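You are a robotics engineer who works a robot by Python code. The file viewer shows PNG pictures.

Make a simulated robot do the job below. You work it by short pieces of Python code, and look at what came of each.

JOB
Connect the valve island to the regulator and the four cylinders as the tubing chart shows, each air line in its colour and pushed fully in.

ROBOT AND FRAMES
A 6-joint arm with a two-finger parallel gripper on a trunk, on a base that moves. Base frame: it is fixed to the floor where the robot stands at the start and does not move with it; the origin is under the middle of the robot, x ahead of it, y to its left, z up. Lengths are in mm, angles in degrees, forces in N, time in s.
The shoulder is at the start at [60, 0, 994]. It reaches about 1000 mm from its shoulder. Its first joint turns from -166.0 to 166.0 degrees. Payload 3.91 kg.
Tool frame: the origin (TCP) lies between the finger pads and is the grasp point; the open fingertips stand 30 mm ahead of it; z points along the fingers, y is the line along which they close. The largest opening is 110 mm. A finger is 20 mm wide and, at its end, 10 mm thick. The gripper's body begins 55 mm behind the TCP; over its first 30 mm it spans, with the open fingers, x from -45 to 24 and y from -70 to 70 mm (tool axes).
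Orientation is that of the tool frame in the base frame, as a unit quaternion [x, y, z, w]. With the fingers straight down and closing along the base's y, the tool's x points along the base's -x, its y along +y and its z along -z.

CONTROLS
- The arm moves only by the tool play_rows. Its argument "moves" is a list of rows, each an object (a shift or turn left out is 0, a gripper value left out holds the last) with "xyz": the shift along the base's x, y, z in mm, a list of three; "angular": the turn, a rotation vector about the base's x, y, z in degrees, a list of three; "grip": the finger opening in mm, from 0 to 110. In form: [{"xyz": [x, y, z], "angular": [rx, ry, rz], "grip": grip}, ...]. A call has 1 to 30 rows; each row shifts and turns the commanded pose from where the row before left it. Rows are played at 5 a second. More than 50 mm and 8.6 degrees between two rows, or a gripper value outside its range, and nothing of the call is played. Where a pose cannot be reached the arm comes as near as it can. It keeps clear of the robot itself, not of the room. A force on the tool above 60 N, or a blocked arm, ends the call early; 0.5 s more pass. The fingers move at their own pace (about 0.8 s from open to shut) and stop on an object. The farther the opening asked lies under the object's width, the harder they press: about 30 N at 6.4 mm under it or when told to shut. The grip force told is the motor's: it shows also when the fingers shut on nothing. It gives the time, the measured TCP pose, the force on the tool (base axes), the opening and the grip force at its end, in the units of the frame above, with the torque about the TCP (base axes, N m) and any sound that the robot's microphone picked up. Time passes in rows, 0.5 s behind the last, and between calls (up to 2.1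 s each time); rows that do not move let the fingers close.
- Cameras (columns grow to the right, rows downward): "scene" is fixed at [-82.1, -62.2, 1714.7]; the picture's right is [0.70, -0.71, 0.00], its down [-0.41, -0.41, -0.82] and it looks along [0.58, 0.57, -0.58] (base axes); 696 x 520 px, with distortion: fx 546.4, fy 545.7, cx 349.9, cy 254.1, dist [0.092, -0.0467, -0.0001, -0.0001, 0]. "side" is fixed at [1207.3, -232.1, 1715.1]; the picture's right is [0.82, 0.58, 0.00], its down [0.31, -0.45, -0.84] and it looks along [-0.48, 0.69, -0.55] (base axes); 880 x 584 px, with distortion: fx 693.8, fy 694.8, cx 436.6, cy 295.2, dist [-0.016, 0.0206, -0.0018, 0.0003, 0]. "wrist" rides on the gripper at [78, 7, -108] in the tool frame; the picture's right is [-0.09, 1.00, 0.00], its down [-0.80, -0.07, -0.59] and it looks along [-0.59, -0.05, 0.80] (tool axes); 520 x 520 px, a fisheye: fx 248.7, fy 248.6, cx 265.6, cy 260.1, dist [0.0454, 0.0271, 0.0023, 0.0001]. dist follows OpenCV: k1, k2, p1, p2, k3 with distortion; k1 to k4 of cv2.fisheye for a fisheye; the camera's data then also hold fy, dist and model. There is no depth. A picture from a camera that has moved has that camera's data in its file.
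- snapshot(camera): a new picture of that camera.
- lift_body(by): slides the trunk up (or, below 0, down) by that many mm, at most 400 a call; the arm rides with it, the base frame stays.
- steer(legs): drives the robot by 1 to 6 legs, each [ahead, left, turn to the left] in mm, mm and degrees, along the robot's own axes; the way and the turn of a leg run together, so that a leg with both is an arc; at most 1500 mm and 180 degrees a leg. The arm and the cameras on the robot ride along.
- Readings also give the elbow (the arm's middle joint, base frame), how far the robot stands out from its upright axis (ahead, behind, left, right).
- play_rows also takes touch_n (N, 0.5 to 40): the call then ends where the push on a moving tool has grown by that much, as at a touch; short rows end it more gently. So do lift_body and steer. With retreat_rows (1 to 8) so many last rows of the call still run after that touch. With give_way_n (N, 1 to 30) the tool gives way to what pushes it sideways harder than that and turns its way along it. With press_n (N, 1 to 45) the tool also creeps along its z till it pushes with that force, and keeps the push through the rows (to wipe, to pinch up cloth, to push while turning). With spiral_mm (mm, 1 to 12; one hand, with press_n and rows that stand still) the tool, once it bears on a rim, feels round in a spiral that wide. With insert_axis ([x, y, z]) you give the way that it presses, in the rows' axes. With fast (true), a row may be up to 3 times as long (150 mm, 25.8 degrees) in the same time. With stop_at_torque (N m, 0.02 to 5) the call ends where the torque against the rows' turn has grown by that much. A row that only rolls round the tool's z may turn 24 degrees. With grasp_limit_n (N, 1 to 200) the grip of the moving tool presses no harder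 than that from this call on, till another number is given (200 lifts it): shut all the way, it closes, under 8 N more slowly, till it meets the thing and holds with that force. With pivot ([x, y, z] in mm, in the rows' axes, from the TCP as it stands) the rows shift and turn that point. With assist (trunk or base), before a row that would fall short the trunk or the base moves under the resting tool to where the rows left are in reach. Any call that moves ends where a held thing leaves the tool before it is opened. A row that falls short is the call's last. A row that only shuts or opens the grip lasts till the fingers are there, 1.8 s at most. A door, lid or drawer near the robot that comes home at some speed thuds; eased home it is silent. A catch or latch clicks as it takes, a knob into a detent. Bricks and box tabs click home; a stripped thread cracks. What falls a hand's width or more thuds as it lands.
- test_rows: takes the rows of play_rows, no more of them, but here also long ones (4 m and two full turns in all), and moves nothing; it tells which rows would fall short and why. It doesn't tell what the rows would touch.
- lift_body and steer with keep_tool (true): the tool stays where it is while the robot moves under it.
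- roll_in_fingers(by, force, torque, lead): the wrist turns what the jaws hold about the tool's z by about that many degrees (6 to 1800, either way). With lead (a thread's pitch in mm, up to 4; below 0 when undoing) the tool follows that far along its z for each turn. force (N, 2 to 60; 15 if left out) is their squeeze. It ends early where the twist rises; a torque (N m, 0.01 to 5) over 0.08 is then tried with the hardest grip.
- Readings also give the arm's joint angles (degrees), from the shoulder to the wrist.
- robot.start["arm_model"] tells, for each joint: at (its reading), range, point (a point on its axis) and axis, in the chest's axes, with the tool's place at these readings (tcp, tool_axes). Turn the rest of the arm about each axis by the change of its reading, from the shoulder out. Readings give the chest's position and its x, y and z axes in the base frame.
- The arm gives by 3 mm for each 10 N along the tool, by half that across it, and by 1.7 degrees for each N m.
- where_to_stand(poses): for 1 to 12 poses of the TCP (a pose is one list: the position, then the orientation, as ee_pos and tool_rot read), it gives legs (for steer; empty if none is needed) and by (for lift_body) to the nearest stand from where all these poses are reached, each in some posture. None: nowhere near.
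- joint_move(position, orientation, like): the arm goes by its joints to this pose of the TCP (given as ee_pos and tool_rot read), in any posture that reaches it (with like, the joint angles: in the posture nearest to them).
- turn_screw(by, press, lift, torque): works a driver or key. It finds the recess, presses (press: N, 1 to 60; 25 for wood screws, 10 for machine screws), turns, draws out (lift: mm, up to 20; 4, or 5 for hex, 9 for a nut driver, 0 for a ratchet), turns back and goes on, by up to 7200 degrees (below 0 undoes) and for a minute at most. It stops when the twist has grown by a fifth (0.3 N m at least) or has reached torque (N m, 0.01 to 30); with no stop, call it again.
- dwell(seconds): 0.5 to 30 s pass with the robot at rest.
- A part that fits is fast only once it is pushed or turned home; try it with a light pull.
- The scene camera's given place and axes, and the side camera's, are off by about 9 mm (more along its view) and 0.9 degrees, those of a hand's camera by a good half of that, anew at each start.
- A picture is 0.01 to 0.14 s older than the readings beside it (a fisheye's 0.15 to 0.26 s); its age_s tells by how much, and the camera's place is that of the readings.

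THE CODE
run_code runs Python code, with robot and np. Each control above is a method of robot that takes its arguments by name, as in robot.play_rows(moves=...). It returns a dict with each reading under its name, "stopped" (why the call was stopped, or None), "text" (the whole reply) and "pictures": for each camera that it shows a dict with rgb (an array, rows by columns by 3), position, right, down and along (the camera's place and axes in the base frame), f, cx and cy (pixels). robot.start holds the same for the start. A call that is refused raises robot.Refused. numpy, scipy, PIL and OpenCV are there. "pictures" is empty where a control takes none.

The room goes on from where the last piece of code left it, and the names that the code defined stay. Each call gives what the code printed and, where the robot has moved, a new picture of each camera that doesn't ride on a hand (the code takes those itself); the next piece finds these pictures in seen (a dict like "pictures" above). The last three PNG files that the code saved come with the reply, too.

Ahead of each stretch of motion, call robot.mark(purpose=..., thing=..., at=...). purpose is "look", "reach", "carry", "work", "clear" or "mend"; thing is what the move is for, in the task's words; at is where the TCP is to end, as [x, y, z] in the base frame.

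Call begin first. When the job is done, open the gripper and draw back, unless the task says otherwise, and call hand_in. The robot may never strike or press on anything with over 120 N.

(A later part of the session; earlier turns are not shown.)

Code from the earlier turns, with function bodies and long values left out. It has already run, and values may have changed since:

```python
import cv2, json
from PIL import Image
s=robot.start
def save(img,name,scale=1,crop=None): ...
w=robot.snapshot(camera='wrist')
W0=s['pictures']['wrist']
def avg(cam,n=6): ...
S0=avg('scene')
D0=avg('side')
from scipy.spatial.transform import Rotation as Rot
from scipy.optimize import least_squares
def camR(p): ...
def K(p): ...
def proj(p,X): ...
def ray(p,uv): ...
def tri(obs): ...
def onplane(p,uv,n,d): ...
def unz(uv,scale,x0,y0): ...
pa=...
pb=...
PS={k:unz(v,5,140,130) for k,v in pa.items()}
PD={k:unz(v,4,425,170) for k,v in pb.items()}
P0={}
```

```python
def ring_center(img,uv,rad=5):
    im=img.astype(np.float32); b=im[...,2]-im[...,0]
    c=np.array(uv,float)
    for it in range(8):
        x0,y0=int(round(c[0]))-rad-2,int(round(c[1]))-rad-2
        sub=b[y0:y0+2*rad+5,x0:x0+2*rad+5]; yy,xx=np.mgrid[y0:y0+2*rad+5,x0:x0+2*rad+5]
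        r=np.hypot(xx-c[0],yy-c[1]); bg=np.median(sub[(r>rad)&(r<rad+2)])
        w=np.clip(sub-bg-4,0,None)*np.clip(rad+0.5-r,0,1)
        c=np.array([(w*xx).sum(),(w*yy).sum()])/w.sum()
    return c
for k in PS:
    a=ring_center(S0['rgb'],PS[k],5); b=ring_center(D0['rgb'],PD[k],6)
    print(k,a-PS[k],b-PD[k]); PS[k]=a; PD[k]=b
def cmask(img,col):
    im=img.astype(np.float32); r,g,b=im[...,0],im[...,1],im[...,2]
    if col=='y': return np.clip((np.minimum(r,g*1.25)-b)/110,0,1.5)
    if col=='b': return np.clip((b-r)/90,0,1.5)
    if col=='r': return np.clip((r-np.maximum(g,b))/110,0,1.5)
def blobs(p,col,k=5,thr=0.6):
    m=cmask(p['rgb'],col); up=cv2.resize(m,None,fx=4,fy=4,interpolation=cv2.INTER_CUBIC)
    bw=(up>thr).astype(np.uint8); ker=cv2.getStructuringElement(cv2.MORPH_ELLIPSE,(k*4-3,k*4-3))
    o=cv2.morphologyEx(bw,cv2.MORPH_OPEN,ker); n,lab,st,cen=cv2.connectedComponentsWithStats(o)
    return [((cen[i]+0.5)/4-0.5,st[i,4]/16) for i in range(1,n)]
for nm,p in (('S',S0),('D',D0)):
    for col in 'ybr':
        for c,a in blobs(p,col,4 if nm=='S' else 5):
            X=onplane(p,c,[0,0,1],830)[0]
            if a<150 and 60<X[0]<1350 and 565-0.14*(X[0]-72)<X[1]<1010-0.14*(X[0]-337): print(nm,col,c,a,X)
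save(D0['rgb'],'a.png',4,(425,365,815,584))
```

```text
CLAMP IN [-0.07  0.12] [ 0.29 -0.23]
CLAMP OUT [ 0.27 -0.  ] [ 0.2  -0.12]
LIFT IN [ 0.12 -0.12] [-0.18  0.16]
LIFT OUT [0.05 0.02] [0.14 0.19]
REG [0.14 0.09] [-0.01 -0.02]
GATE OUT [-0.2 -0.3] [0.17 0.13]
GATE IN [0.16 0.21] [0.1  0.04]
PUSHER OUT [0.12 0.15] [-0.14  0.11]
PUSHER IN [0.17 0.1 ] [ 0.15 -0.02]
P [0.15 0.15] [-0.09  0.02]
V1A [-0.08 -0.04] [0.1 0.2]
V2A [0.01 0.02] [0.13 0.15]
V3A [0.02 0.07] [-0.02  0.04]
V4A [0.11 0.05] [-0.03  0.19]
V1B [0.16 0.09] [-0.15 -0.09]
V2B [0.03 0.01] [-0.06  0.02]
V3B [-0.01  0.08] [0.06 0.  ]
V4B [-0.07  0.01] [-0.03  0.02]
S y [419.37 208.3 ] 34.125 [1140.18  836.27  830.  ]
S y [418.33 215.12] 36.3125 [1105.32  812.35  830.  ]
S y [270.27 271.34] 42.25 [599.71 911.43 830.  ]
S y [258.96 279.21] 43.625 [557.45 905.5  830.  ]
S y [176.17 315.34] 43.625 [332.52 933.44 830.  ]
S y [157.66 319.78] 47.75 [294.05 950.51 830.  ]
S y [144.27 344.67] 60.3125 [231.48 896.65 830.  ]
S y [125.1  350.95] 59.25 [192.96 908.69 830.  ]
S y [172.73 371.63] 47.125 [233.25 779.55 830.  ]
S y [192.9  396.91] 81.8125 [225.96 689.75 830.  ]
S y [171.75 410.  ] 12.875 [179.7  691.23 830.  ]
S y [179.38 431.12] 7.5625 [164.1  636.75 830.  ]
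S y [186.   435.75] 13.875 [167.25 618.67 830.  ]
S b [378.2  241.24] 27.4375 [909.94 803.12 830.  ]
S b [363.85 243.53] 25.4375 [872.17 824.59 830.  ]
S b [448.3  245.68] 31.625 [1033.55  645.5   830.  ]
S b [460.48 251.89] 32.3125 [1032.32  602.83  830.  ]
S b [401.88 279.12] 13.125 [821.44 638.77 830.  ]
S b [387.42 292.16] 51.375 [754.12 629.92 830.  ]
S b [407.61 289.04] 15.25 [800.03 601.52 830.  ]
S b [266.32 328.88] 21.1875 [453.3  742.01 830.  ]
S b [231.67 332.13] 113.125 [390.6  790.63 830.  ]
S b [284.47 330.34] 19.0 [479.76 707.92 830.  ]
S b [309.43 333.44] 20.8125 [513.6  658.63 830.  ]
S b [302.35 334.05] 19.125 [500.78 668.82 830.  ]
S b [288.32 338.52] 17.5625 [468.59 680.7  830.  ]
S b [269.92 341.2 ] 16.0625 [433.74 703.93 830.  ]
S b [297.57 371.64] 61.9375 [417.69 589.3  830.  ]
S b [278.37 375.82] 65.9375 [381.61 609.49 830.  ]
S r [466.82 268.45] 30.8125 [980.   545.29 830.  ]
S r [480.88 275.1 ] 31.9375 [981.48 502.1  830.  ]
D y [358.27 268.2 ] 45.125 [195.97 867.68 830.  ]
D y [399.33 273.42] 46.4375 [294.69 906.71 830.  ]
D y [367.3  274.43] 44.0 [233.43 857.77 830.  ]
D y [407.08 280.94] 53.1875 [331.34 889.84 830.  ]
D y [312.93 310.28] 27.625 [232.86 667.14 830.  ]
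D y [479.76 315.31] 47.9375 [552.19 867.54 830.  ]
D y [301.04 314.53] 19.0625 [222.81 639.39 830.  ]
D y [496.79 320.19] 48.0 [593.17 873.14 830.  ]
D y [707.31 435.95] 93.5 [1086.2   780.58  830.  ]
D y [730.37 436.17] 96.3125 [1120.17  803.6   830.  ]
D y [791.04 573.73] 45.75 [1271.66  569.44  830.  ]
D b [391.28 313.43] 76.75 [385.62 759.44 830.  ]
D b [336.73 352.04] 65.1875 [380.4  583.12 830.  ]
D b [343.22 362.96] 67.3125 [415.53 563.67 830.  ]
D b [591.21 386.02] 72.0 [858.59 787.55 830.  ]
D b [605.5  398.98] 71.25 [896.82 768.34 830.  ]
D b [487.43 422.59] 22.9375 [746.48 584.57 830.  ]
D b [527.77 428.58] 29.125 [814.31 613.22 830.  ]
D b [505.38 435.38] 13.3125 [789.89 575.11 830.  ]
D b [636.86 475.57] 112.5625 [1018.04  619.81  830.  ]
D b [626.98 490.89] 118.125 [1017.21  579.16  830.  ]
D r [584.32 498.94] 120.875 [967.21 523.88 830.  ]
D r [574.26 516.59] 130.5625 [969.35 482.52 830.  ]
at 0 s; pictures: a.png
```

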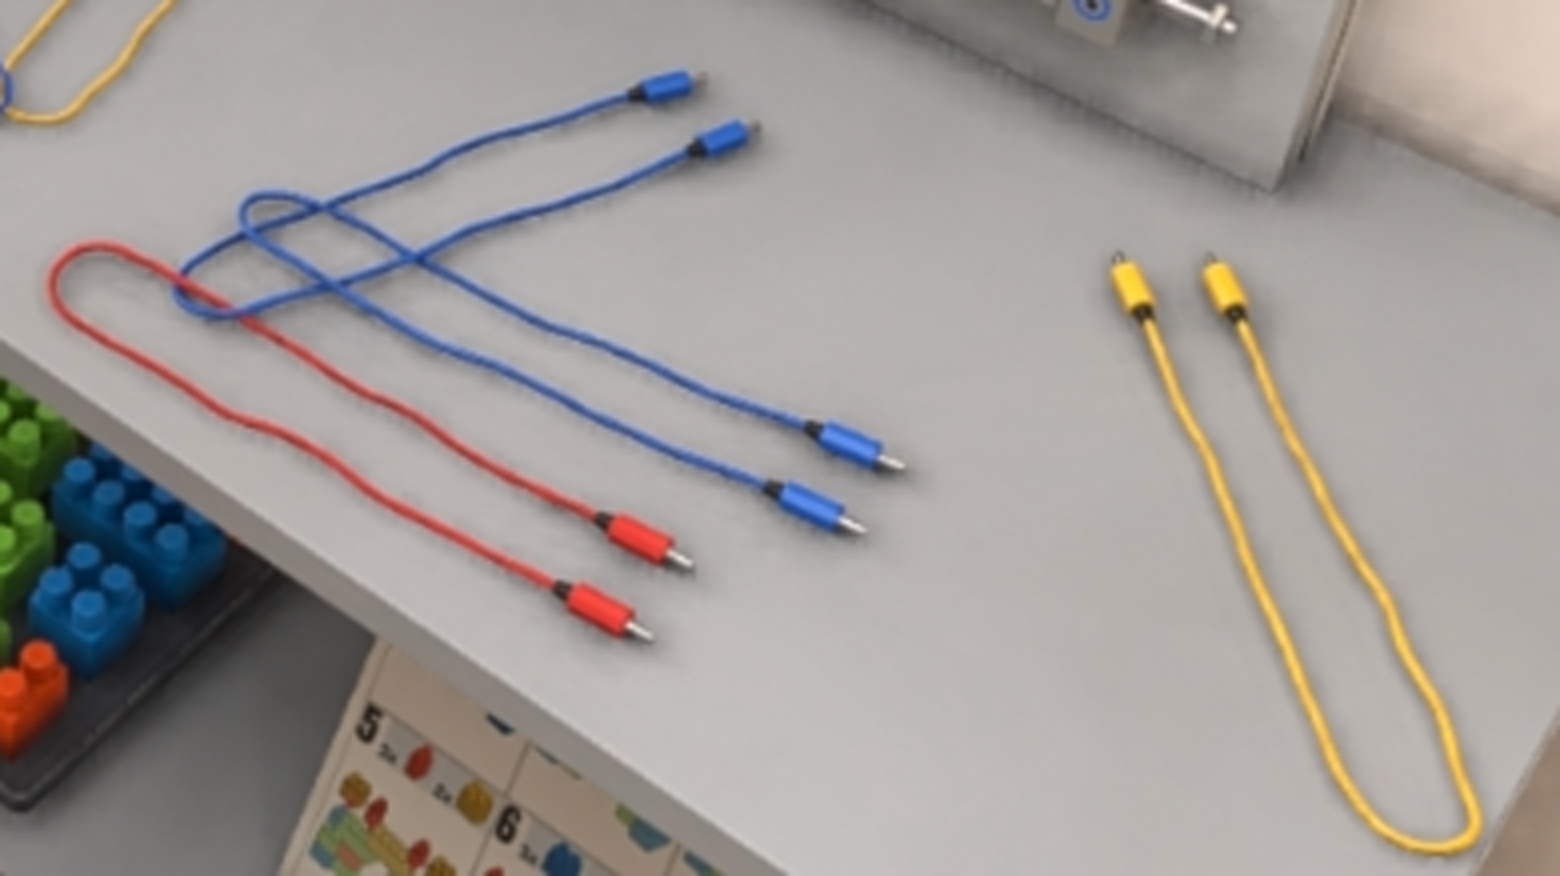

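```python
GS={'Y1a':(125.1,350.95),'Y1b':(144.27,344.67),'Y2a':(157.66,319.78),'Y2b':(176.17,315.34),'Y3a':(258.96,279.21),'Y3b':(270.27,271.34),'Y4a':(418.33,215.12),'Y4b':(419.37,208.3),
'B2a':(278.37,375.82),'B2b':(297.57,371.64),'B3a':(363.85,243.53),'B3b':(378.2,241.24),'B4a':(448.3,245.68),'B4b':(460.48,251.89),'Ra':(466.82,268.45),'Rb':(480.88,275.1)}
GD={'Y1a':(358.27,268.2),'Y1b':(367.3,274.43),'Y2a':(399.33,273.42),'Y2b':(407.08,280.94),'Y3a':(479.76,315.31),'Y3b':(496.79,320.19),'Y4a':(707.31,435.95),'Y4b':(730.37,436.17),
'B2a':(336.73,352.04),'B2b':(343.22,362.96),'B3a':(591.21,386.02),'B3b':(605.5,398.98),'B4a':(636.86,475.57),'B4b':(626.98,490.89),'Ra':(584.32,498.94),'Rb':(574.26,516.59)}
def adj(p,x):
    q=dict(p); R=Rot.from_rotvec(np.radians(x[3:6])).as_matrix()@camR(p)
    q['position']=p['position']+x[:3]; q['right'],q['down'],q['along']=R.T; return q
pk=list(PS); gk=list(GS)
def unpack(x):
    cs=adj(S0,x[:6]); cd=adj(D0,x[6:12]); yaw,d,zp=x[12:15]
    u=np.array([np.cos(np.radians(yaw)),np.sin(np.radians(yaw)),0]); n=np.array([-u[1],u[0],0])
    pp=x[15:15+2*len(pk)].reshape(-1,2); gg=x[15+2*len(pk):].reshape(-1,2)
    Pp=pp[:,:1]*u+d*n+pp[:,1:]*np.array([0,0,1]); Gg=np.c_[gg,np.full(len(gg),zp)]
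    return cs,cd,u,n,Pp,Gg
def res(x):
    cs,cd,u,n,Pp,Gg=unpack(x)
    r=[(proj(cs,Pp)-[PS[k] for k in pk]).ravel()/0.15,(proj(cd,Pp)-[PD[k] for k in pk]).ravel()/0.15,
       (proj(cs,Gg)-[GS[k] for k in gk]).ravel()/0.5,(proj(cd,Gg)-[GD[k] for k in gk]).ravel()/0.5,
       x[:3]/6,x[3:6]/0.55,x[6:9]/6,x[9:12]/0.55]
    z={k:Pp[i,2] for i,k in enumerate(pk)}
    r.append(np.array([z['CLAMP IN']-z['GATE IN'],z['LIFT IN']-z['PUSHER IN'],z['CLAMP OUT']-z['GATE OUT'],z['LIFT OUT']-z['PUSHER OUT']])/0.2)
    return np.concatenate(r)
u=np.array([np.cos(np.radians(-8)),np.sin(np.radians(-8)),0])
x0=np.r_[np.zeros(12),-8,1000,830,np.array([[P0[k]@u,P0[k][2]] for k in pk]).ravel(),np.array([onplane(S0,GS[k],[0,0,1],830)[0,:2] for k in gk]).ravel()]
o=least_squares(res,x0); print(o.cost,o.x[:15])
CS,CD,U,N,Pp,Gg=unpack(o.x)
for i,k in enumerate(pk): print(k,Pp[i],Pp[i]@U)
for i,k in enumerate(gk): print(k,Gg[i],Gg[i]@U,Gg[i]@N-o.x[13])
print(np.abs(o.fun[:72]).max()*.15,np.abs(o.fun[72:136]).max()*.5)
PORT={k:Pp[i] for i,k in enumerate(pk)}; DP=o.x[13]; ZP=o.x[14]; U0=Pp[pk.index('V3A')]@U
def topview(p,z,a0=-620,a1=620,b0=-480,b1=60,sc=1.25):
    aa,bb=np.meshgrid(np.arange(a0,a1,1/sc),np.arange(b1,b0,-1/sc))
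    X=(aa.ravel()[:,None]+U0)*U+(bb.ravel()[:,None]+DP)*N+np.array([0,0,z])
    uv=proj(p,X).astype(np.float32).reshape(aa.shape+(2,))
    return cv2.remap(p['rgb'],uv[...,0],uv[...,1],cv2.INTER_CUBIC)
save(np.vstack([topview(CS,ZP-4),topview(CD,ZP-4)]),'a.png')
for nm,a,b in [('front left',(305,975),(458,630)),('back left',(124,627),(805,467)),('back right',(853,350),(1736,886)),('panel br',(797,402),(1490,823)),('panel tr',(808,230),(1575,565)),('panel tl',(262,385),(873,320))]:
    X,e=tri([(CS,unz(a,2,0,0)),(CD,unz(b,2,0,0))]); print(nm,X,e,X@U-U0,X@N-DP)
```

```text
18.190046667700653 [   0.32    2.33   -0.31   -0.67    0.05    0.44   -0.32   -2.33    0.31    0.68   -0.15    0.01   -7.47 1007.6   827.95]
CLAMP IN [ 412.11  962.21 1023.11] 283.5779360195172
CLAMP OUT [ 539.48  945.51 1023.33] 412.0346034991771
LIFT IN [411.49 962.29 912.92] 282.9536168083393
LIFT OUT [539.   945.58 912.69] 411.55383329170695
REG [ 760.65  916.53 1046.25] 635.0995386319729
GATE OUT [ 898.63  898.44 1023.28] 774.2624183142182
GATE IN [1025.81  881.78 1023.07] 902.5203055537295
PUSHER OUT [898.2  898.5  912.75] 773.8285091263758
PUSHER IN [1025.86  881.77  912.91] 902.5785760930618
P [821.83 908.51 901.57] 696.8004939023015
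V1A [653.23 930.61 921.95] 526.7607326822986
V2A [694.95 925.14 922.04] 568.8328745245428
V3A [736.38 919.71 922.12] 610.6231199853006
V4A [778.32 914.21 921.84] 652.9216679414316
V1B [653.24 930.61 879.91] 526.7670856798504
V2B [694.87 925.15 880.02] 568.7507973469121
V3B [736.68 919.67 879.92] 610.9222209987103
V4B [778.29 914.22 880.  ] 652.8856301577381
Y1a [182.3  892.15 827.95] 64.81741824062516 -99.32965289342019
Y1b [220.69 881.25 827.95] 104.30565486809358 -105.15043600428862
Y2a [281.63 933.17 827.95] 157.97294143114212 -45.743568698031254
Y2b [319.36 916.1  827.95] 197.6052651516394 -57.77076799529891
Y3a [543.35 892.47 827.95] 422.7668465335988 -52.09303309019549
Y3b [584.91 898.43 827.95] 463.19543238133946 -40.77769215609817
Y4a [1086.01  804.74  827.95] 972.2200880729287 -68.55628050601513
Y4b [1120.41  828.6   827.95] 1003.2343389905493 -40.426564159456575
B2a [372.77 600.23 827.95] 291.6099374221268 -364.01645218628414
B2b [408.64 580.45 827.95] 329.74947430851626 -378.9679034941802
B3a [854.51 812.73 827.95] 741.6492452294348 -90.71687032133138
B3b [893.3  792.84 827.95] 782.6968209963841 -105.40560124788863
B4a [1017.34  639.61  827.95] 925.5909384499912 -241.20854297616438
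B4b [1016.69  597.8   827.95] 930.3871801383564 -282.75146547466204
Ra [966.28 541.03 827.95] 887.7792401528592 -345.59394440284495
Rb [968.61 498.66 827.95] 895.600346634524 -387.29886160701585
0.24992303668835802 0.3824255925508169
front left [ 68.33 568.32 816.65] [1.97, 1.97] -616.7220142247328 -435.2226232762881
back left [ 140.47 1128.55  814.02] [0.12, 0.12] -618.0019181042967 129.62913697247996
back right [1328.54  967.22  818.01] [1.24, 1.24] 580.9580172416998 124.05993002815421
panel br [1122.99  919.01  819.2 ] [3.37, 3.37] 383.4229852814267 49.550662330546174
panel tr [1122.59  920.28 1107.55] [2.77, 2.77] 382.8585034177747 50.75763500338667
panel tl [ 329.73 1021.91 1111.64] [2.39, 2.39] -416.48753520937396 48.49278396854902
at 0 s; pictures: a.png
```

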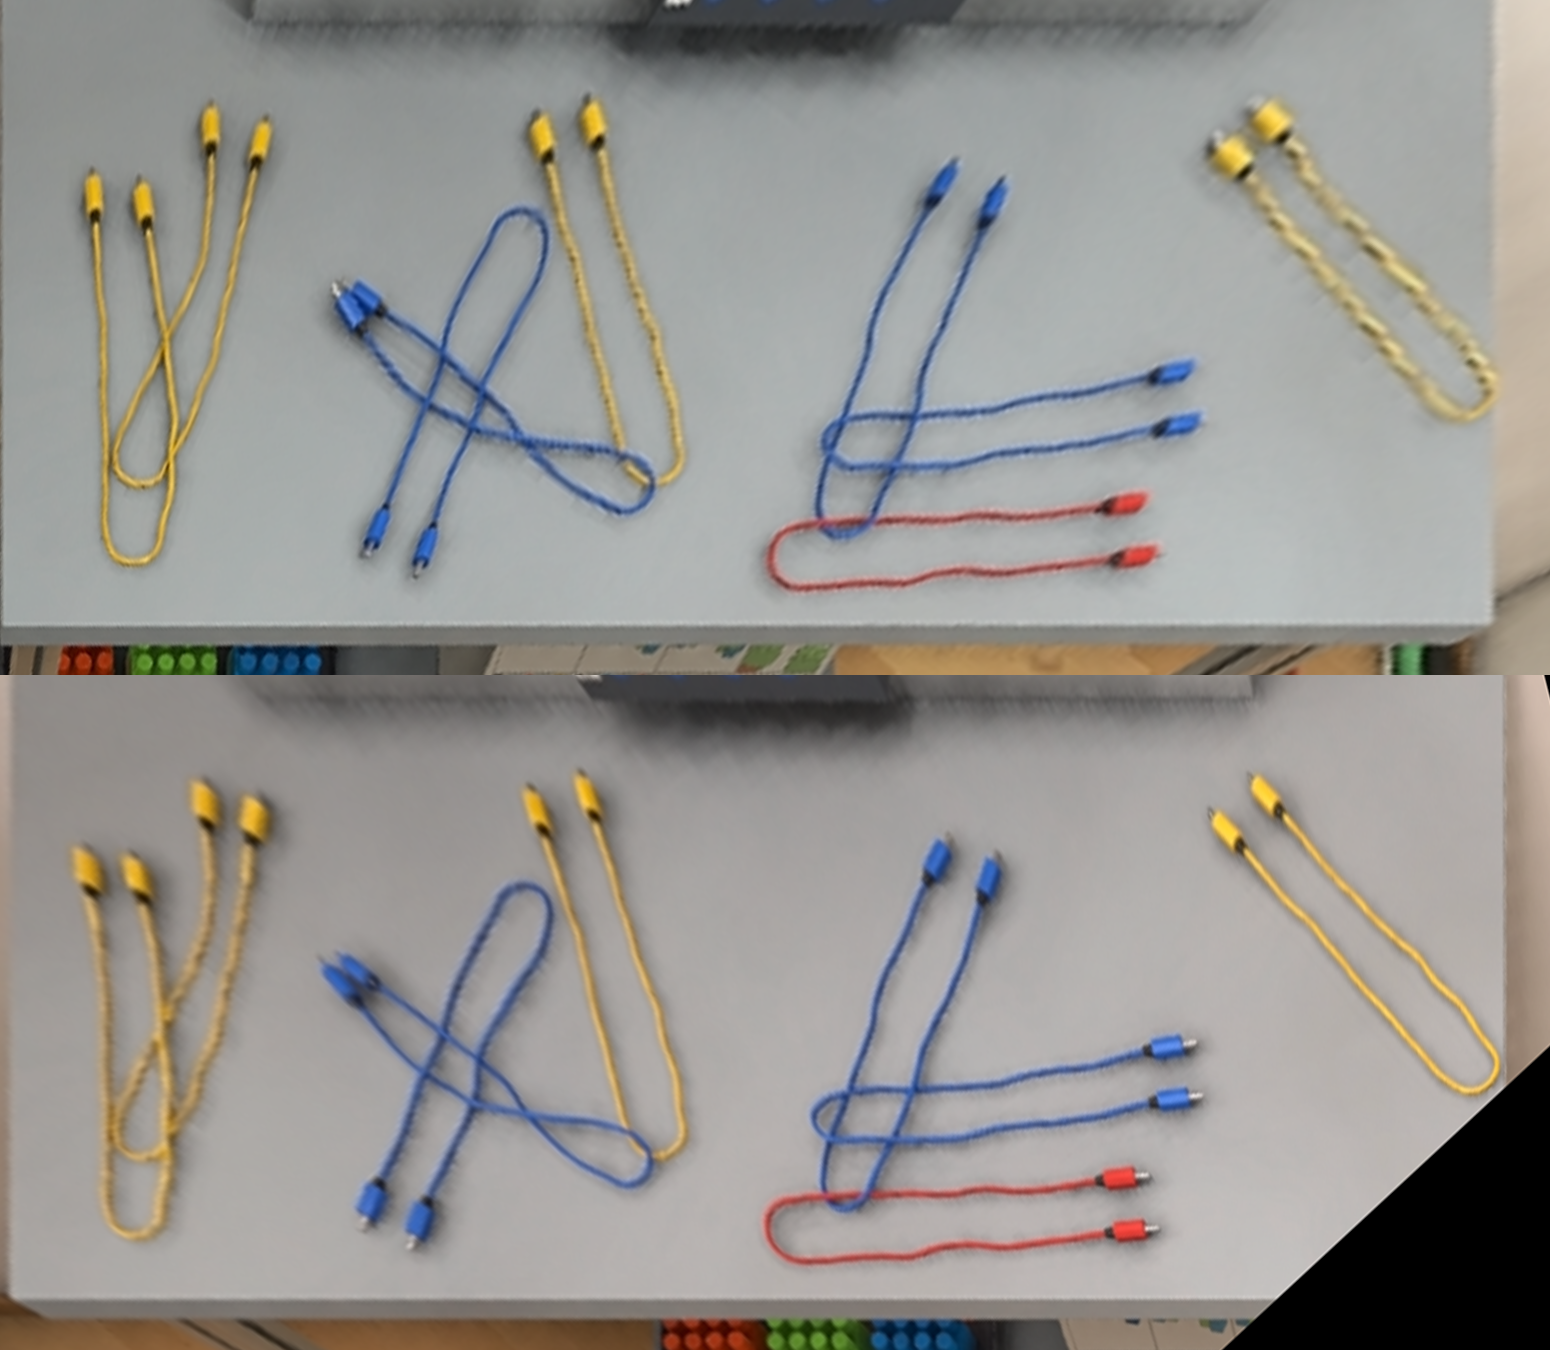

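```python
W0=avg('wrist',4)
def pose(r):
    return np.array(r['ee_pos'],float),Rot.from_quat(r['tool_rot']).as_matrix()
p0,R0=pose(s)
def draw(img,p,Xs,scale,crop,col=(255,0,0),r=2):
    for uv in proj(p,Xs):
        cv2.circle(img,(int(round((uv[0]-crop[0]+.5)*scale-.5)),int(round((uv[1]-crop[1]+.5)*scale-.5))),r,col,-1)
def zoom(p,crop,scale):
    x0,y0,x1,y1=crop
    return cv2.resize(p['rgb'][y0:y1,x0:x1],None,fx=scale,fy=scale,interpolation=cv2.INTER_CUBIC)
F=np.array([[x,y,z] for x in(-10,10) for y in(-65,-55,55,65) for z in (30,0)])
Xw=p0+F@R0.T
c=(0,380,190,584); im=zoom(CD,c,6); draw(im,CD,Xw,6,c); save(im,'a.png')
c=(60,190,470,330); im=zoom(W0,c,4); draw(im,W0,Xw,4,c); save(im,'b.png')
c=(590,400,696,520); im=zoom(CS,c,8); draw(im,CS,Xw,8,c); save(im,'c.png')
print((W0['position']-p0)@R0, (camR(W0).T@R0))
for i in range(3):
    r=robot.snapshot(camera='wrist'); print(r['text'],r['taken'],r['pictures']['wrist']['position'])
```

```text
[  78.9     8.52 -110.38] [[-0.09  1.    0.  ]
 [-0.8  -0.07 -0.59]
 [-0.59 -0.05  0.8 ]]
taken  [ 430.1   35.4 1108.5]
taken  [ 430.1   35.4 1108.5]
taken  [ 430.1   35.4 1108.5]
at 0 s; pictures: a.png, b.png, c.png
```

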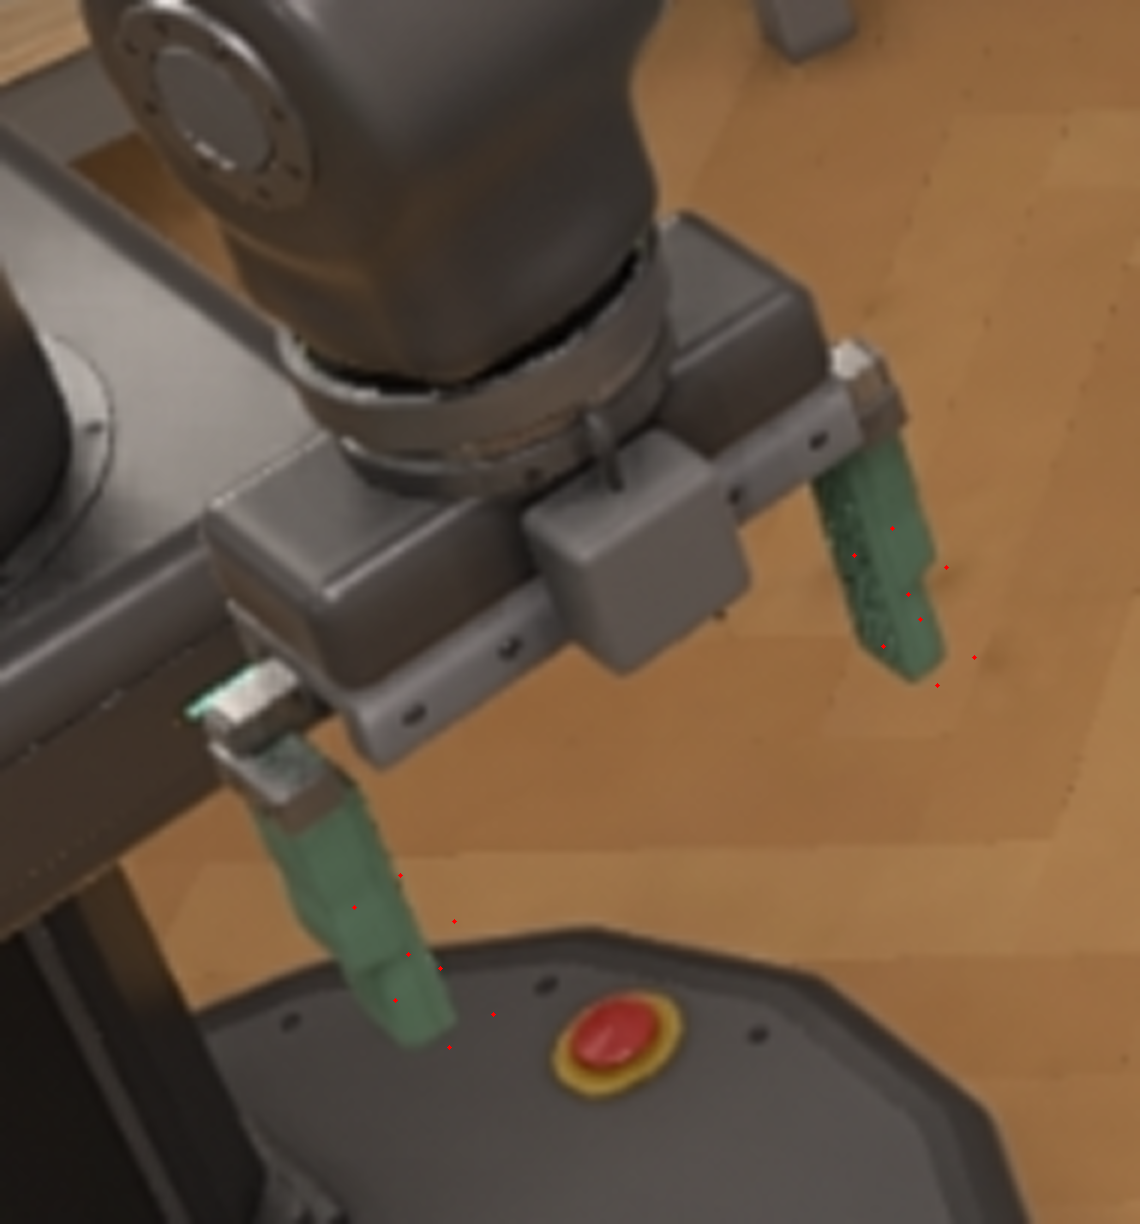

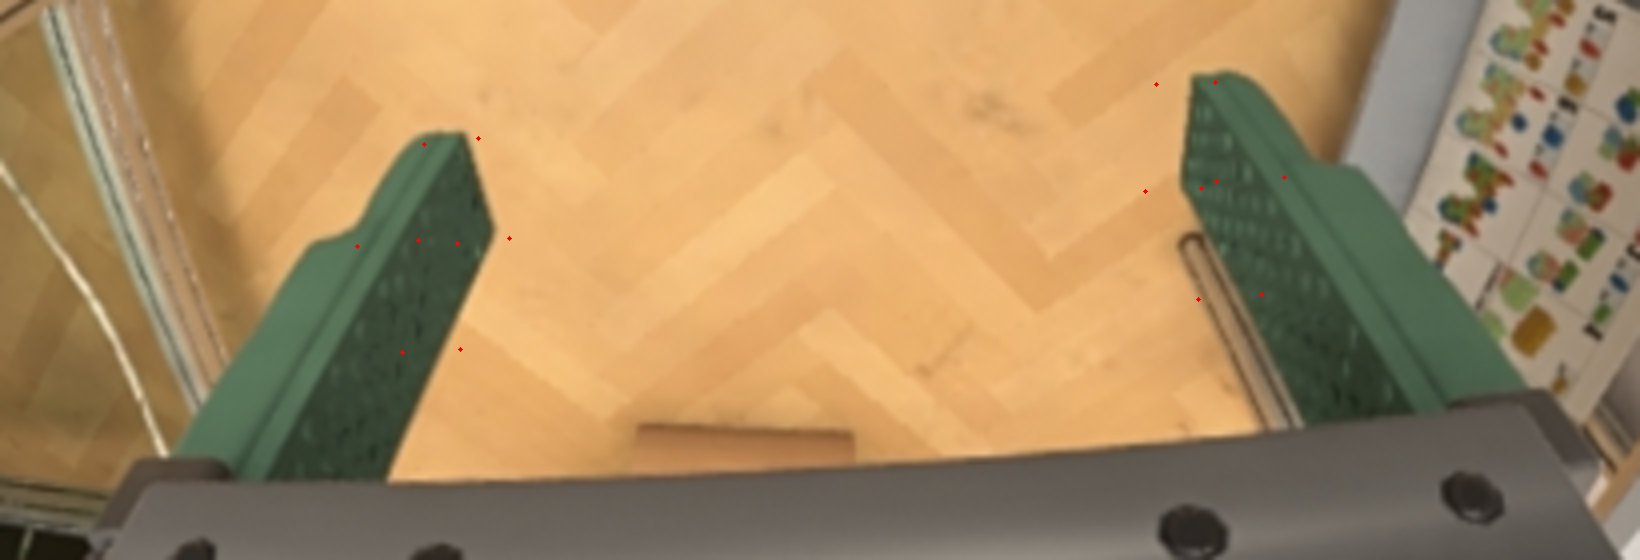

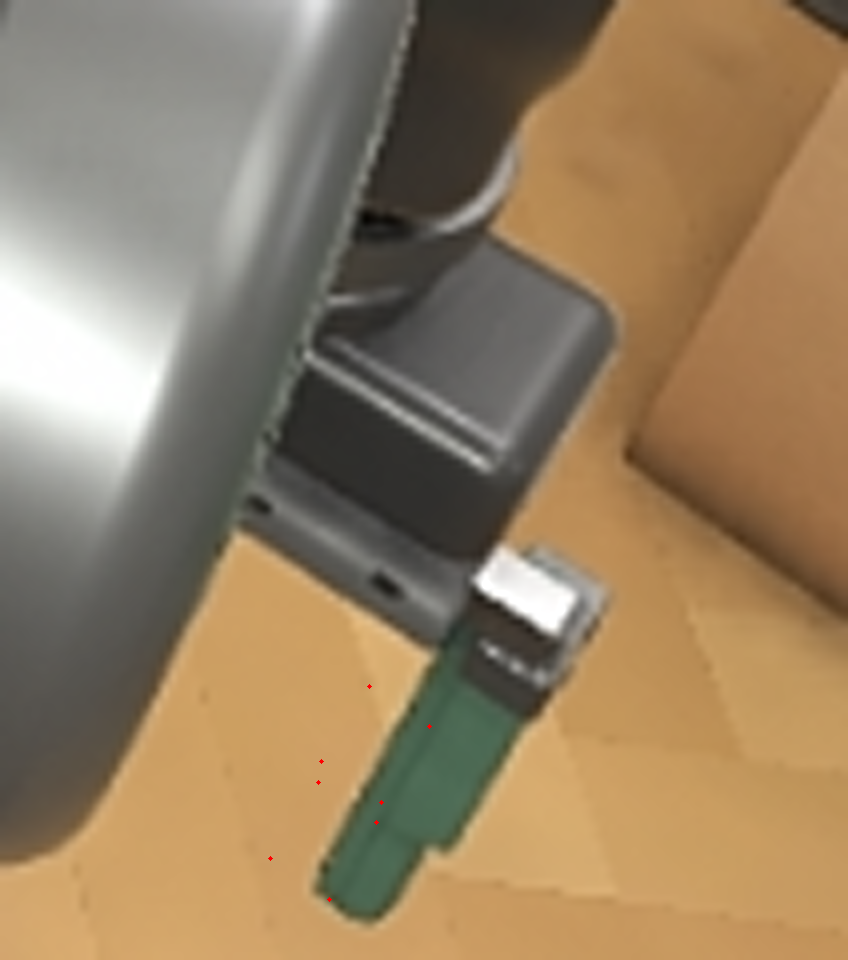

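```python
AM=s['arm_model']; JI=[0,1,3,4,5,6]
AT=np.array(AM['at'])[JI]; PT=np.array(AM['point'])[JI]; AX=np.array(AM['axis'])[JI]; AX/=np.linalg.norm(AX,axis=1)[:,None]; RG=np.array(AM['range'])[JI]
TA=np.array(AM['tool_axes']).T; TCP0=np.array(AM['tcp'])
def fk(q,pts=False):
    R=np.eye(3); t=np.zeros(3); J=[]
    for i in range(6):
        J.append((R@PT[i]+t,R@AX[i]))
        Ri=Rot.from_rotvec(AX[i]*np.radians(q[i]-AT[i])).as_matrix()
        t=R@(PT[i]-Ri@PT[i])+t; R=R@Ri
    return (R@TCP0+t,R@TA,J)
def ik(p,R,q0,cp,cR):
    p=cR.T@(p-cp); R=cR.T@R; q=np.array(q0,float)
    for it in range(60):
        pp,RR,J=fk(q); e=np.r_[p-pp,200*Rot.from_matrix(R@RR.T).as_rotvec()]
        if np.linalg.norm(e)<0.05: break
        Jm=np.array([np.r_[np.cross(a,pp-o),200*a] for o,a in J]).T
        dq=np.degrees(np.linalg.solve(Jm.T@Jm+25*np.eye(6),Jm.T@e)); m=np.abs(dq).max()
        q=np.clip(q+dq*min(1,15/m),RG[:,0],RG[:,1])
    return q,np.linalg.norm(e)
Z=np.array([0,0,1.])
def B(a,b,z): return (a+U0)*U+(b+DP)*N+z*Z
def toB(X):
    X=np.array(X,float); return np.stack([X@U-U0,X@N-DP,X[...,2]],-1)
TILT=32.
def toolR(psi,t=None):
    # psi: heading of the plug's tip in the bench frame, 0 = toward the panel, + = to the left
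    t=np.radians(TILT if t is None else t); ps=np.radians(psi)
    f=np.cos(ps)*N-np.sin(ps)*U; z=np.sin(t)*f-np.cos(t)*Z; x=-np.cos(t)*f-np.sin(t)*Z
    return np.array([x,np.cross(z,x),z]).T
psi0={'Y1a':2,'Y1b':8,'Y2a':0,'Y2b':-12,'Y3a':12,'Y3b':12,'Y4a':38,'Y4b':38,'B2a':160,'B2b':162,'B3a':-25,'B3b':-18,'B4a':-80,'B4b':-85,'Ra':-85,'Rb':-87,'B1':45}
G0={k:Gg[i] for i,k in enumerate(gk)}; G0['B1']=B(-340,-180,828)
for (a,b,zc) in [(-40,-780,994),(-40,-780,900),(-40,-830,900)]:
    cR=np.array([N,-U,Z]).T; cp=B(a,b,zc); print('stand',a,b,zc)
    for k in psi0:
        q,e=ik(G0[k]+25*Z,toolR(psi0[k]),[0,30,80,0,40,-np.clip(psi0[k],-150,150)],cp,cR); print(' ',k,q.round(),round(e,1))
    for k in ['CLAMP IN','LIFT IN','V1B','V4A','REG','GATE IN','PUSHER IN']:
        q,e=ik(PORT[k]+25*Z-28*N,toolR(0),[0,30,80,0,40,0],cp,cR); print(' ',k,q.round(),round(e,1))
print('leg',onplane(W0,[(98,165),(35,290),(220,298),(273,298),(407,23),(358,250)],[0,0,1],0))
```

```text
stand -40 -780 994
  Y1a [-49.  71.  42. -31.  48.  64.] 0.0
  Y1b [-46.  66.  54. -31.  39.  59.] 0.0
  Y2a [-41.  69.  47. -30.  43.  59.] 0.0
  Y2b [-40.  66.  53. -36.  46.  74.] 0.0
  Y3a [-19.  54.  76. -11.  19.  17.] 0.0
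  Y3b [-15.  55.  74.  -4.  20.   7.] 0.0
  Y4a [ 35.  72.  28.  32.  73. -81.] 0.0
  Y4b [ 36.  80.  10.  31.  81. -77.] 0.0
  B2a [ -34.   48.   81.   27.   73. -139.] 0.0
  B2b [ -32.   46.   86.   25.   71. -144.] 0.0
  B3a [  8.  52.  86. -38.  15.  52.] 0.0
  B3b [ 12.  51.  83. -12.  15.  16.] 0.0
  B4a [ 24.  50.  92. -57.  31. 104.] 0.0
  B4b [ 27.  48.  97. -61.  31. 111.] 0.0
  Ra [ 28.  42. 112. -76.  27. 127.] 0.0
  Rb [ 33.  41. 117. -85.  26. 134.] 0.0
  B1 [-32.  48.  83.  21.  19. -30.] 0.0
  CLAMP IN [-32.  50.  49. -20.  54.  40.] 0.0
  LIFT IN [-31.  56.  58. -25.  41.  47.] 0.0
  V1B [-11.  51.  73. -13.  26.  21.] 0.0
  V4A [ 2. 48. 68.  2. 33. -3.] 0.0
  REG [-0. 40. 60. -0. 48.  0.] 0.0
  GATE IN [ 24.  52.  39.  15.  60. -28.] 0.0
  PUSHER IN [ 24.  58.  46.  17.  48. -33.] 0.0
stand -40 -780 900
  Y1a [-49.  65.  38. -27.  57.  58.] 0.0
  Y1b [-47.  59.  50. -26.  48.  52.] 0.0
  Y2a [-41.  62.  43. -26.  52.  53.] 0.0
  Y2b [-40.  60.  49. -31.  54.  67.] 0.0
  Y3a [-19.  46.  72.  -7.  30.  12.] 0.0
  Y3b [-15.  47.  71.  -3.  31.   5.] 0.0
  Y4a [ 35.  67.  25.  31.  80. -76.] 0.0
  Y4b [ 36.  76.   4.  31.  90. -71.] 0.0
  B2a [ -34.   39.   79.   26.   83. -134.] 0.0
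  B2b [ -32.   37.   84.   24.   82. -138.] 0.0
  B3a [  7.  43.  80. -21.  27.  35.] 0.0
  B3b [12. 43. 79. -7. 27. 11.] 0.0
  B4a [ 23.  41.  88. -43.  41.  88.] 0.0
  B4b [ 25.  38.  93. -45.  40.  93.] 0.0
  Ra [ 24.  31. 107. -51.  37. 102.] 0.0
  Rb [ 28.  28. 112. -54.  34. 104.] 0.0
  B1 [-33.  39.  81.  13.  29. -22.] 0.0
  CLAMP IN [-32.  48.  37. -18.  67.  35.] 0.0
  LIFT IN [-32.  51.  51. -21.  52.  41.] 0.0
  V1B [-11.  44.  67.  -9.  38.  16.] 0.0
  V4A [ 2. 42. 62.  1. 45. -2.] 0.0
  REG [-0. 37. 49. -0. 62.  0.] 0.0
  GATE IN [ 24.  51.  27.  13.  73. -25.] 0.0
  PUSHER IN [ 24.  53.  40.  15.  58. -29.] 0.0
stand -40 -830 900
  Y1a [-46.  73.  22. -24.  64.  51.] 0.0
  Y1b [-44.  65.  37. -23.  53.  46.] 0.0
  Y2a [-38.  70.  28. -23.  59.  46.] 0.0
  Y2b [-38.  66.  35. -28.  60.  60.] 0.0
  Y3a [-18.  52.  61.  -5.  36.   9.] 0.0
  Y3b [-14.  52.  59.  -2.  37.   3.] 0.0
  Y4a [ 33.  76.   6.  30.  87. -69.] 0.0
  Y4b [ 34.  86.   2.  31. 100. -63.] 165.9
  B2a [ -31.   44.   70.   25.   87. -134.] 0.0
  B2b [ -29.   41.   76.   23.   87. -139.] 0.0
  B3a [  6.  48.  70. -19.  33.  32.] 0.0
  B3b [11. 48. 69. -7. 32. 12.] 0.0
  B4a [ 21.  46.  79. -40.  45.  85.] 0.0
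  B4b [ 23.  43.  84. -42.  45.  91.] 0.0
  Ra [ 21.  35.  99. -47.  41.  99.] 0.0
  Rb [ 24.  32. 105. -50.  38. 101.] 0.0
  B1 [-30.  44.  72.  14.  34. -25.] 0.0
  CLAMP IN [-30.  57.  20. -16.  75.  30.] 0.0
  LIFT IN [-30.  58.  37. -18.  58.  35.] 0.0
  V1B [-10.  50.  56.  -8.  43.  14.] 0.0
  V4A [ 2. 48. 50.  1. 50. -2.] 0.0
  REG [-0. 45. 36. -0. 67.  0.] 0.0
  GATE IN [ 22.  62.   7.  12.  82. -21.] 0.0
  PUSHER IN [ 23.  61.  26.  13.  64. -25.] 0.0
leg [[  586.38  -813.93     0.  ]
 [ 1381.67 -1955.17     0.  ]
 [ 1517.48  -352.18     0.  ]
 [ 1544.06   -16.75     0.  ]
 [  112.02   635.66     0.  ]
 [ 1220.47   484.22     0.  ]]
at 0 s; pictures: none, as the robot has not moved
```

```python
tgt=B(-10,-772,0); th=np.arctan2(N[1],N[0]); print(tgt,np.degrees(th))
c_,s_=np.cos(th/2),np.sin(th/2); k_=s_/(th/2)
leg=[float((tgt[0]*c_+tgt[1]*s_)/k_),float((-tgt[0]*s_+tgt[1]*c_)/k_),float(np.degrees(th))]; print(leg)
robot.mark(purpose='reach',thing='air lines on the bench',at=[float(v) for v in tgt+509*N-27*U+998*Z])
r=robot.steer(legs=[leg]); print(r['text'])
W1=avg('wrist',3); save(W1['rgb'],'a.png',2)
```

```text
[626.15 155.55   0.  ] 82.53331180850867
[625.973016779822, -323.2978042450297, 82.53331180850867]
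t: 4.0
ee_pos: [668.0, 666.8, 1000.2]
tool_rot: [-0.66, 0.751, -0.001, 0.0]
contact_force: [0.2, 0.0, 0.6]
torque: [-0.01, 0.01, 0.01]
grip_width: 109.9
gripper_force: 0.1
joint angles: [-11.8, 25.4, 0.0, 89.9, 0.0, 64.8, 11.8]
elbow: [628.0, 357.4, 1403.2]
trunk travel left (down, up): [-409.0, 131.0]
robot x, y, heading: [630.8, 158.7, 82.7]
stands out: [553.0, 280.0, 280.0, 280.0]
chest position: [630.5, 159.0, 994.0]
chest axes: [[0.1271, 0.9919, -0.0005], [-0.9919, 0.1271, -0.0003], [-0.0002, 0.0006, 1.0]]
cut short: leg 1
at 4 s; pictures: scene, side, a.png
```

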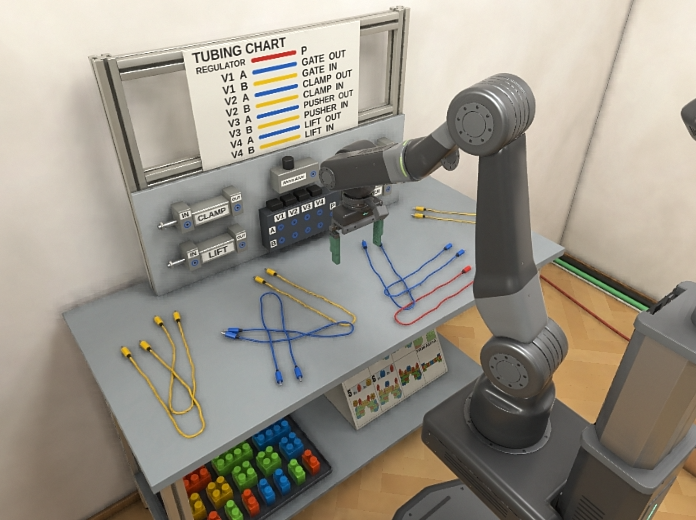

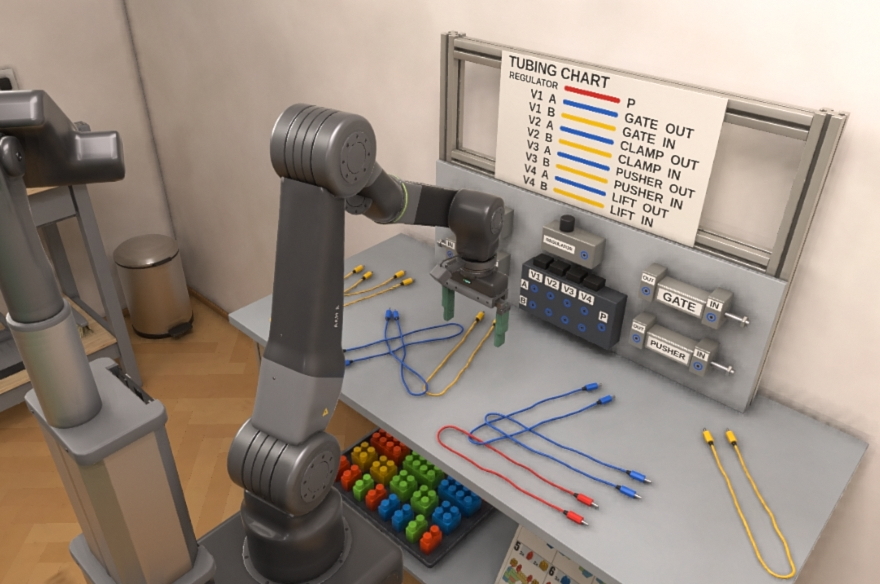

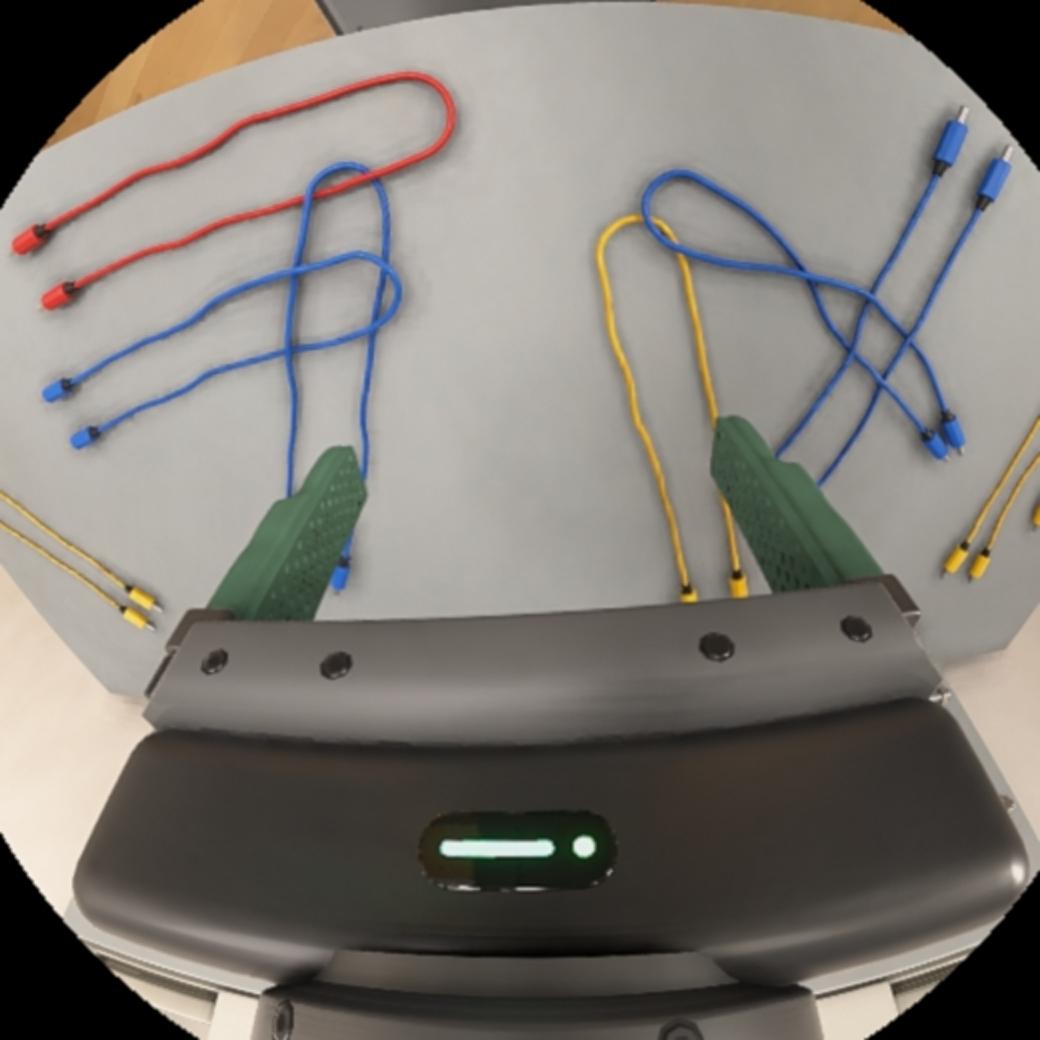

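```python
print(r['stopped'], [k for k in r.keys()])
def chk(r,W):
    p,R=pose(r); q=np.array(r['joint angles'])[JI]; cp=np.array(r['chest position']); cR=np.array(r['chest axes']).T
    pf,Rf,_=fk(q); pf=cp+cR@pf; Rf=cR@Rf
    print('ee',p,'fk',pf,'cam in tool(ee)',(W['position']-p)@R,'cam in tool(fk)',(W['position']-pf)@Rf)
    print(np.array2string(camR(W).T@R,precision=4)); print(np.array2string(camR(W).T@Rf,precision=4))
chk(s,W0); chk(r,W1); r1=r
def wshow(W,name,scale=2,crop=None,pts=None):
    c=crop or (0,0,520,520); im=zoom(W,c,scale)
    if pts is not None: draw(im,W,pts,scale,c)
    save(np.ascontiguousarray(im[::-1,::-1]),name)
wshow(W1,'a.png',3,(0,0,520,360),Gg)
for col in 'ybr':
    for c,a in blobs(W1,col,7): print(col,c,a,toB(onplane(W1,c,[0,0,1],828)[0]))
```

```text
None ['stopped', 'text', 't', 'ee_pos', 'tool_rot', 'contact_force', 'torque', 'grip_width', 'gripper_force', 'joint angles', 'elbow', 'trunk travel left (down, up)', 'robot x, y, heading', 'stands out', 'chest position', 'chest axes', 'cut short', 'pictures']
ee [509.   27.1 998.1] fk [507.35  27.25 999.66] cam in tool(ee) [  78.9     8.52 -110.38] cam in tool(fk) [  77.25    8.16 -108.84]
[[-0.0884  0.9961  0.002 ]
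 [-0.8015 -0.07   -0.5938]
 [-0.5914 -0.0541  0.8046]]
[[-0.0885  0.9961 -0.    ]
 [-0.8015 -0.0712 -0.5937]
 [-0.5914 -0.0525  0.8047]]
ee [ 668.   666.8 1000.2] fk [ 668.36  664.39 1000.16] cam in tool(ee) [  79.44    5.6  -107.9 ] cam in tool(fk) [  77.09    6.49 -107.94]
[[-0.0871  0.9962  0.0006]
 [-0.8009 -0.0697 -0.5947]
 [-0.5924 -0.0523  0.8039]]
[[-0.0886  0.9961  0.0016]
 [-0.8008 -0.0703 -0.5949]
 [-0.5924 -0.054   0.8038]]
y [100.14  25.16] 3472.875 [ 123.75 -451.32  828.  ]
y [412.81   4.34] 490.8125 [-197.62 -439.96  828.  ]
y [518.07 259.  ] 18.125 [-506.67  -94.78  828.  ]
y [477.41 279.59] 92.0625 [-416.08  -53.95  828.  ]
y [489.34 282.65] 75.5 [-456.21  -41.04  828.  ]
y [369.12 293.84] 74.4375 [-186.98  -49.45  828.  ]
y [ 70.46 298.57] 83.375 [371.23 -71.04 828.  ]
y [ 67.21 308.28] 73.75 [402.53 -42.89 828.  ]
b [475.26  70.61] 217.375 [-284.92 -381.92  828.  ]
b [496.92  88.79] 186.8125 [-323.63 -366.55  828.  ]
b [148.38 133.88] 29.8125 [  94.55 -320.81  828.  ]
b [192.88 135.  ] 31.375 [  42.7  -309.89  828.  ]
b [ 26.13 195.63] 77.9375 [ 330.7  -285.25  828.  ]
b [476.62 216.67] 108.5 [-347.62 -187.6   828.  ]
b [ 39.93 219.15] 73.9375 [ 325.99 -243.03  828.  ]
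b [468.5  223.09] 86.0625 [-335.24 -176.72  828.  ]
b [169.24 288.55] 84.0625 [137.54 -89.2  828.  ]
r [ 12.1  120.61] 120.875 [ 294.02 -391.18  828.  ]
r [ 26.7  148.56] 113.875 [ 286.27 -348.84  828.  ]
at 4 s; pictures: a.png
```

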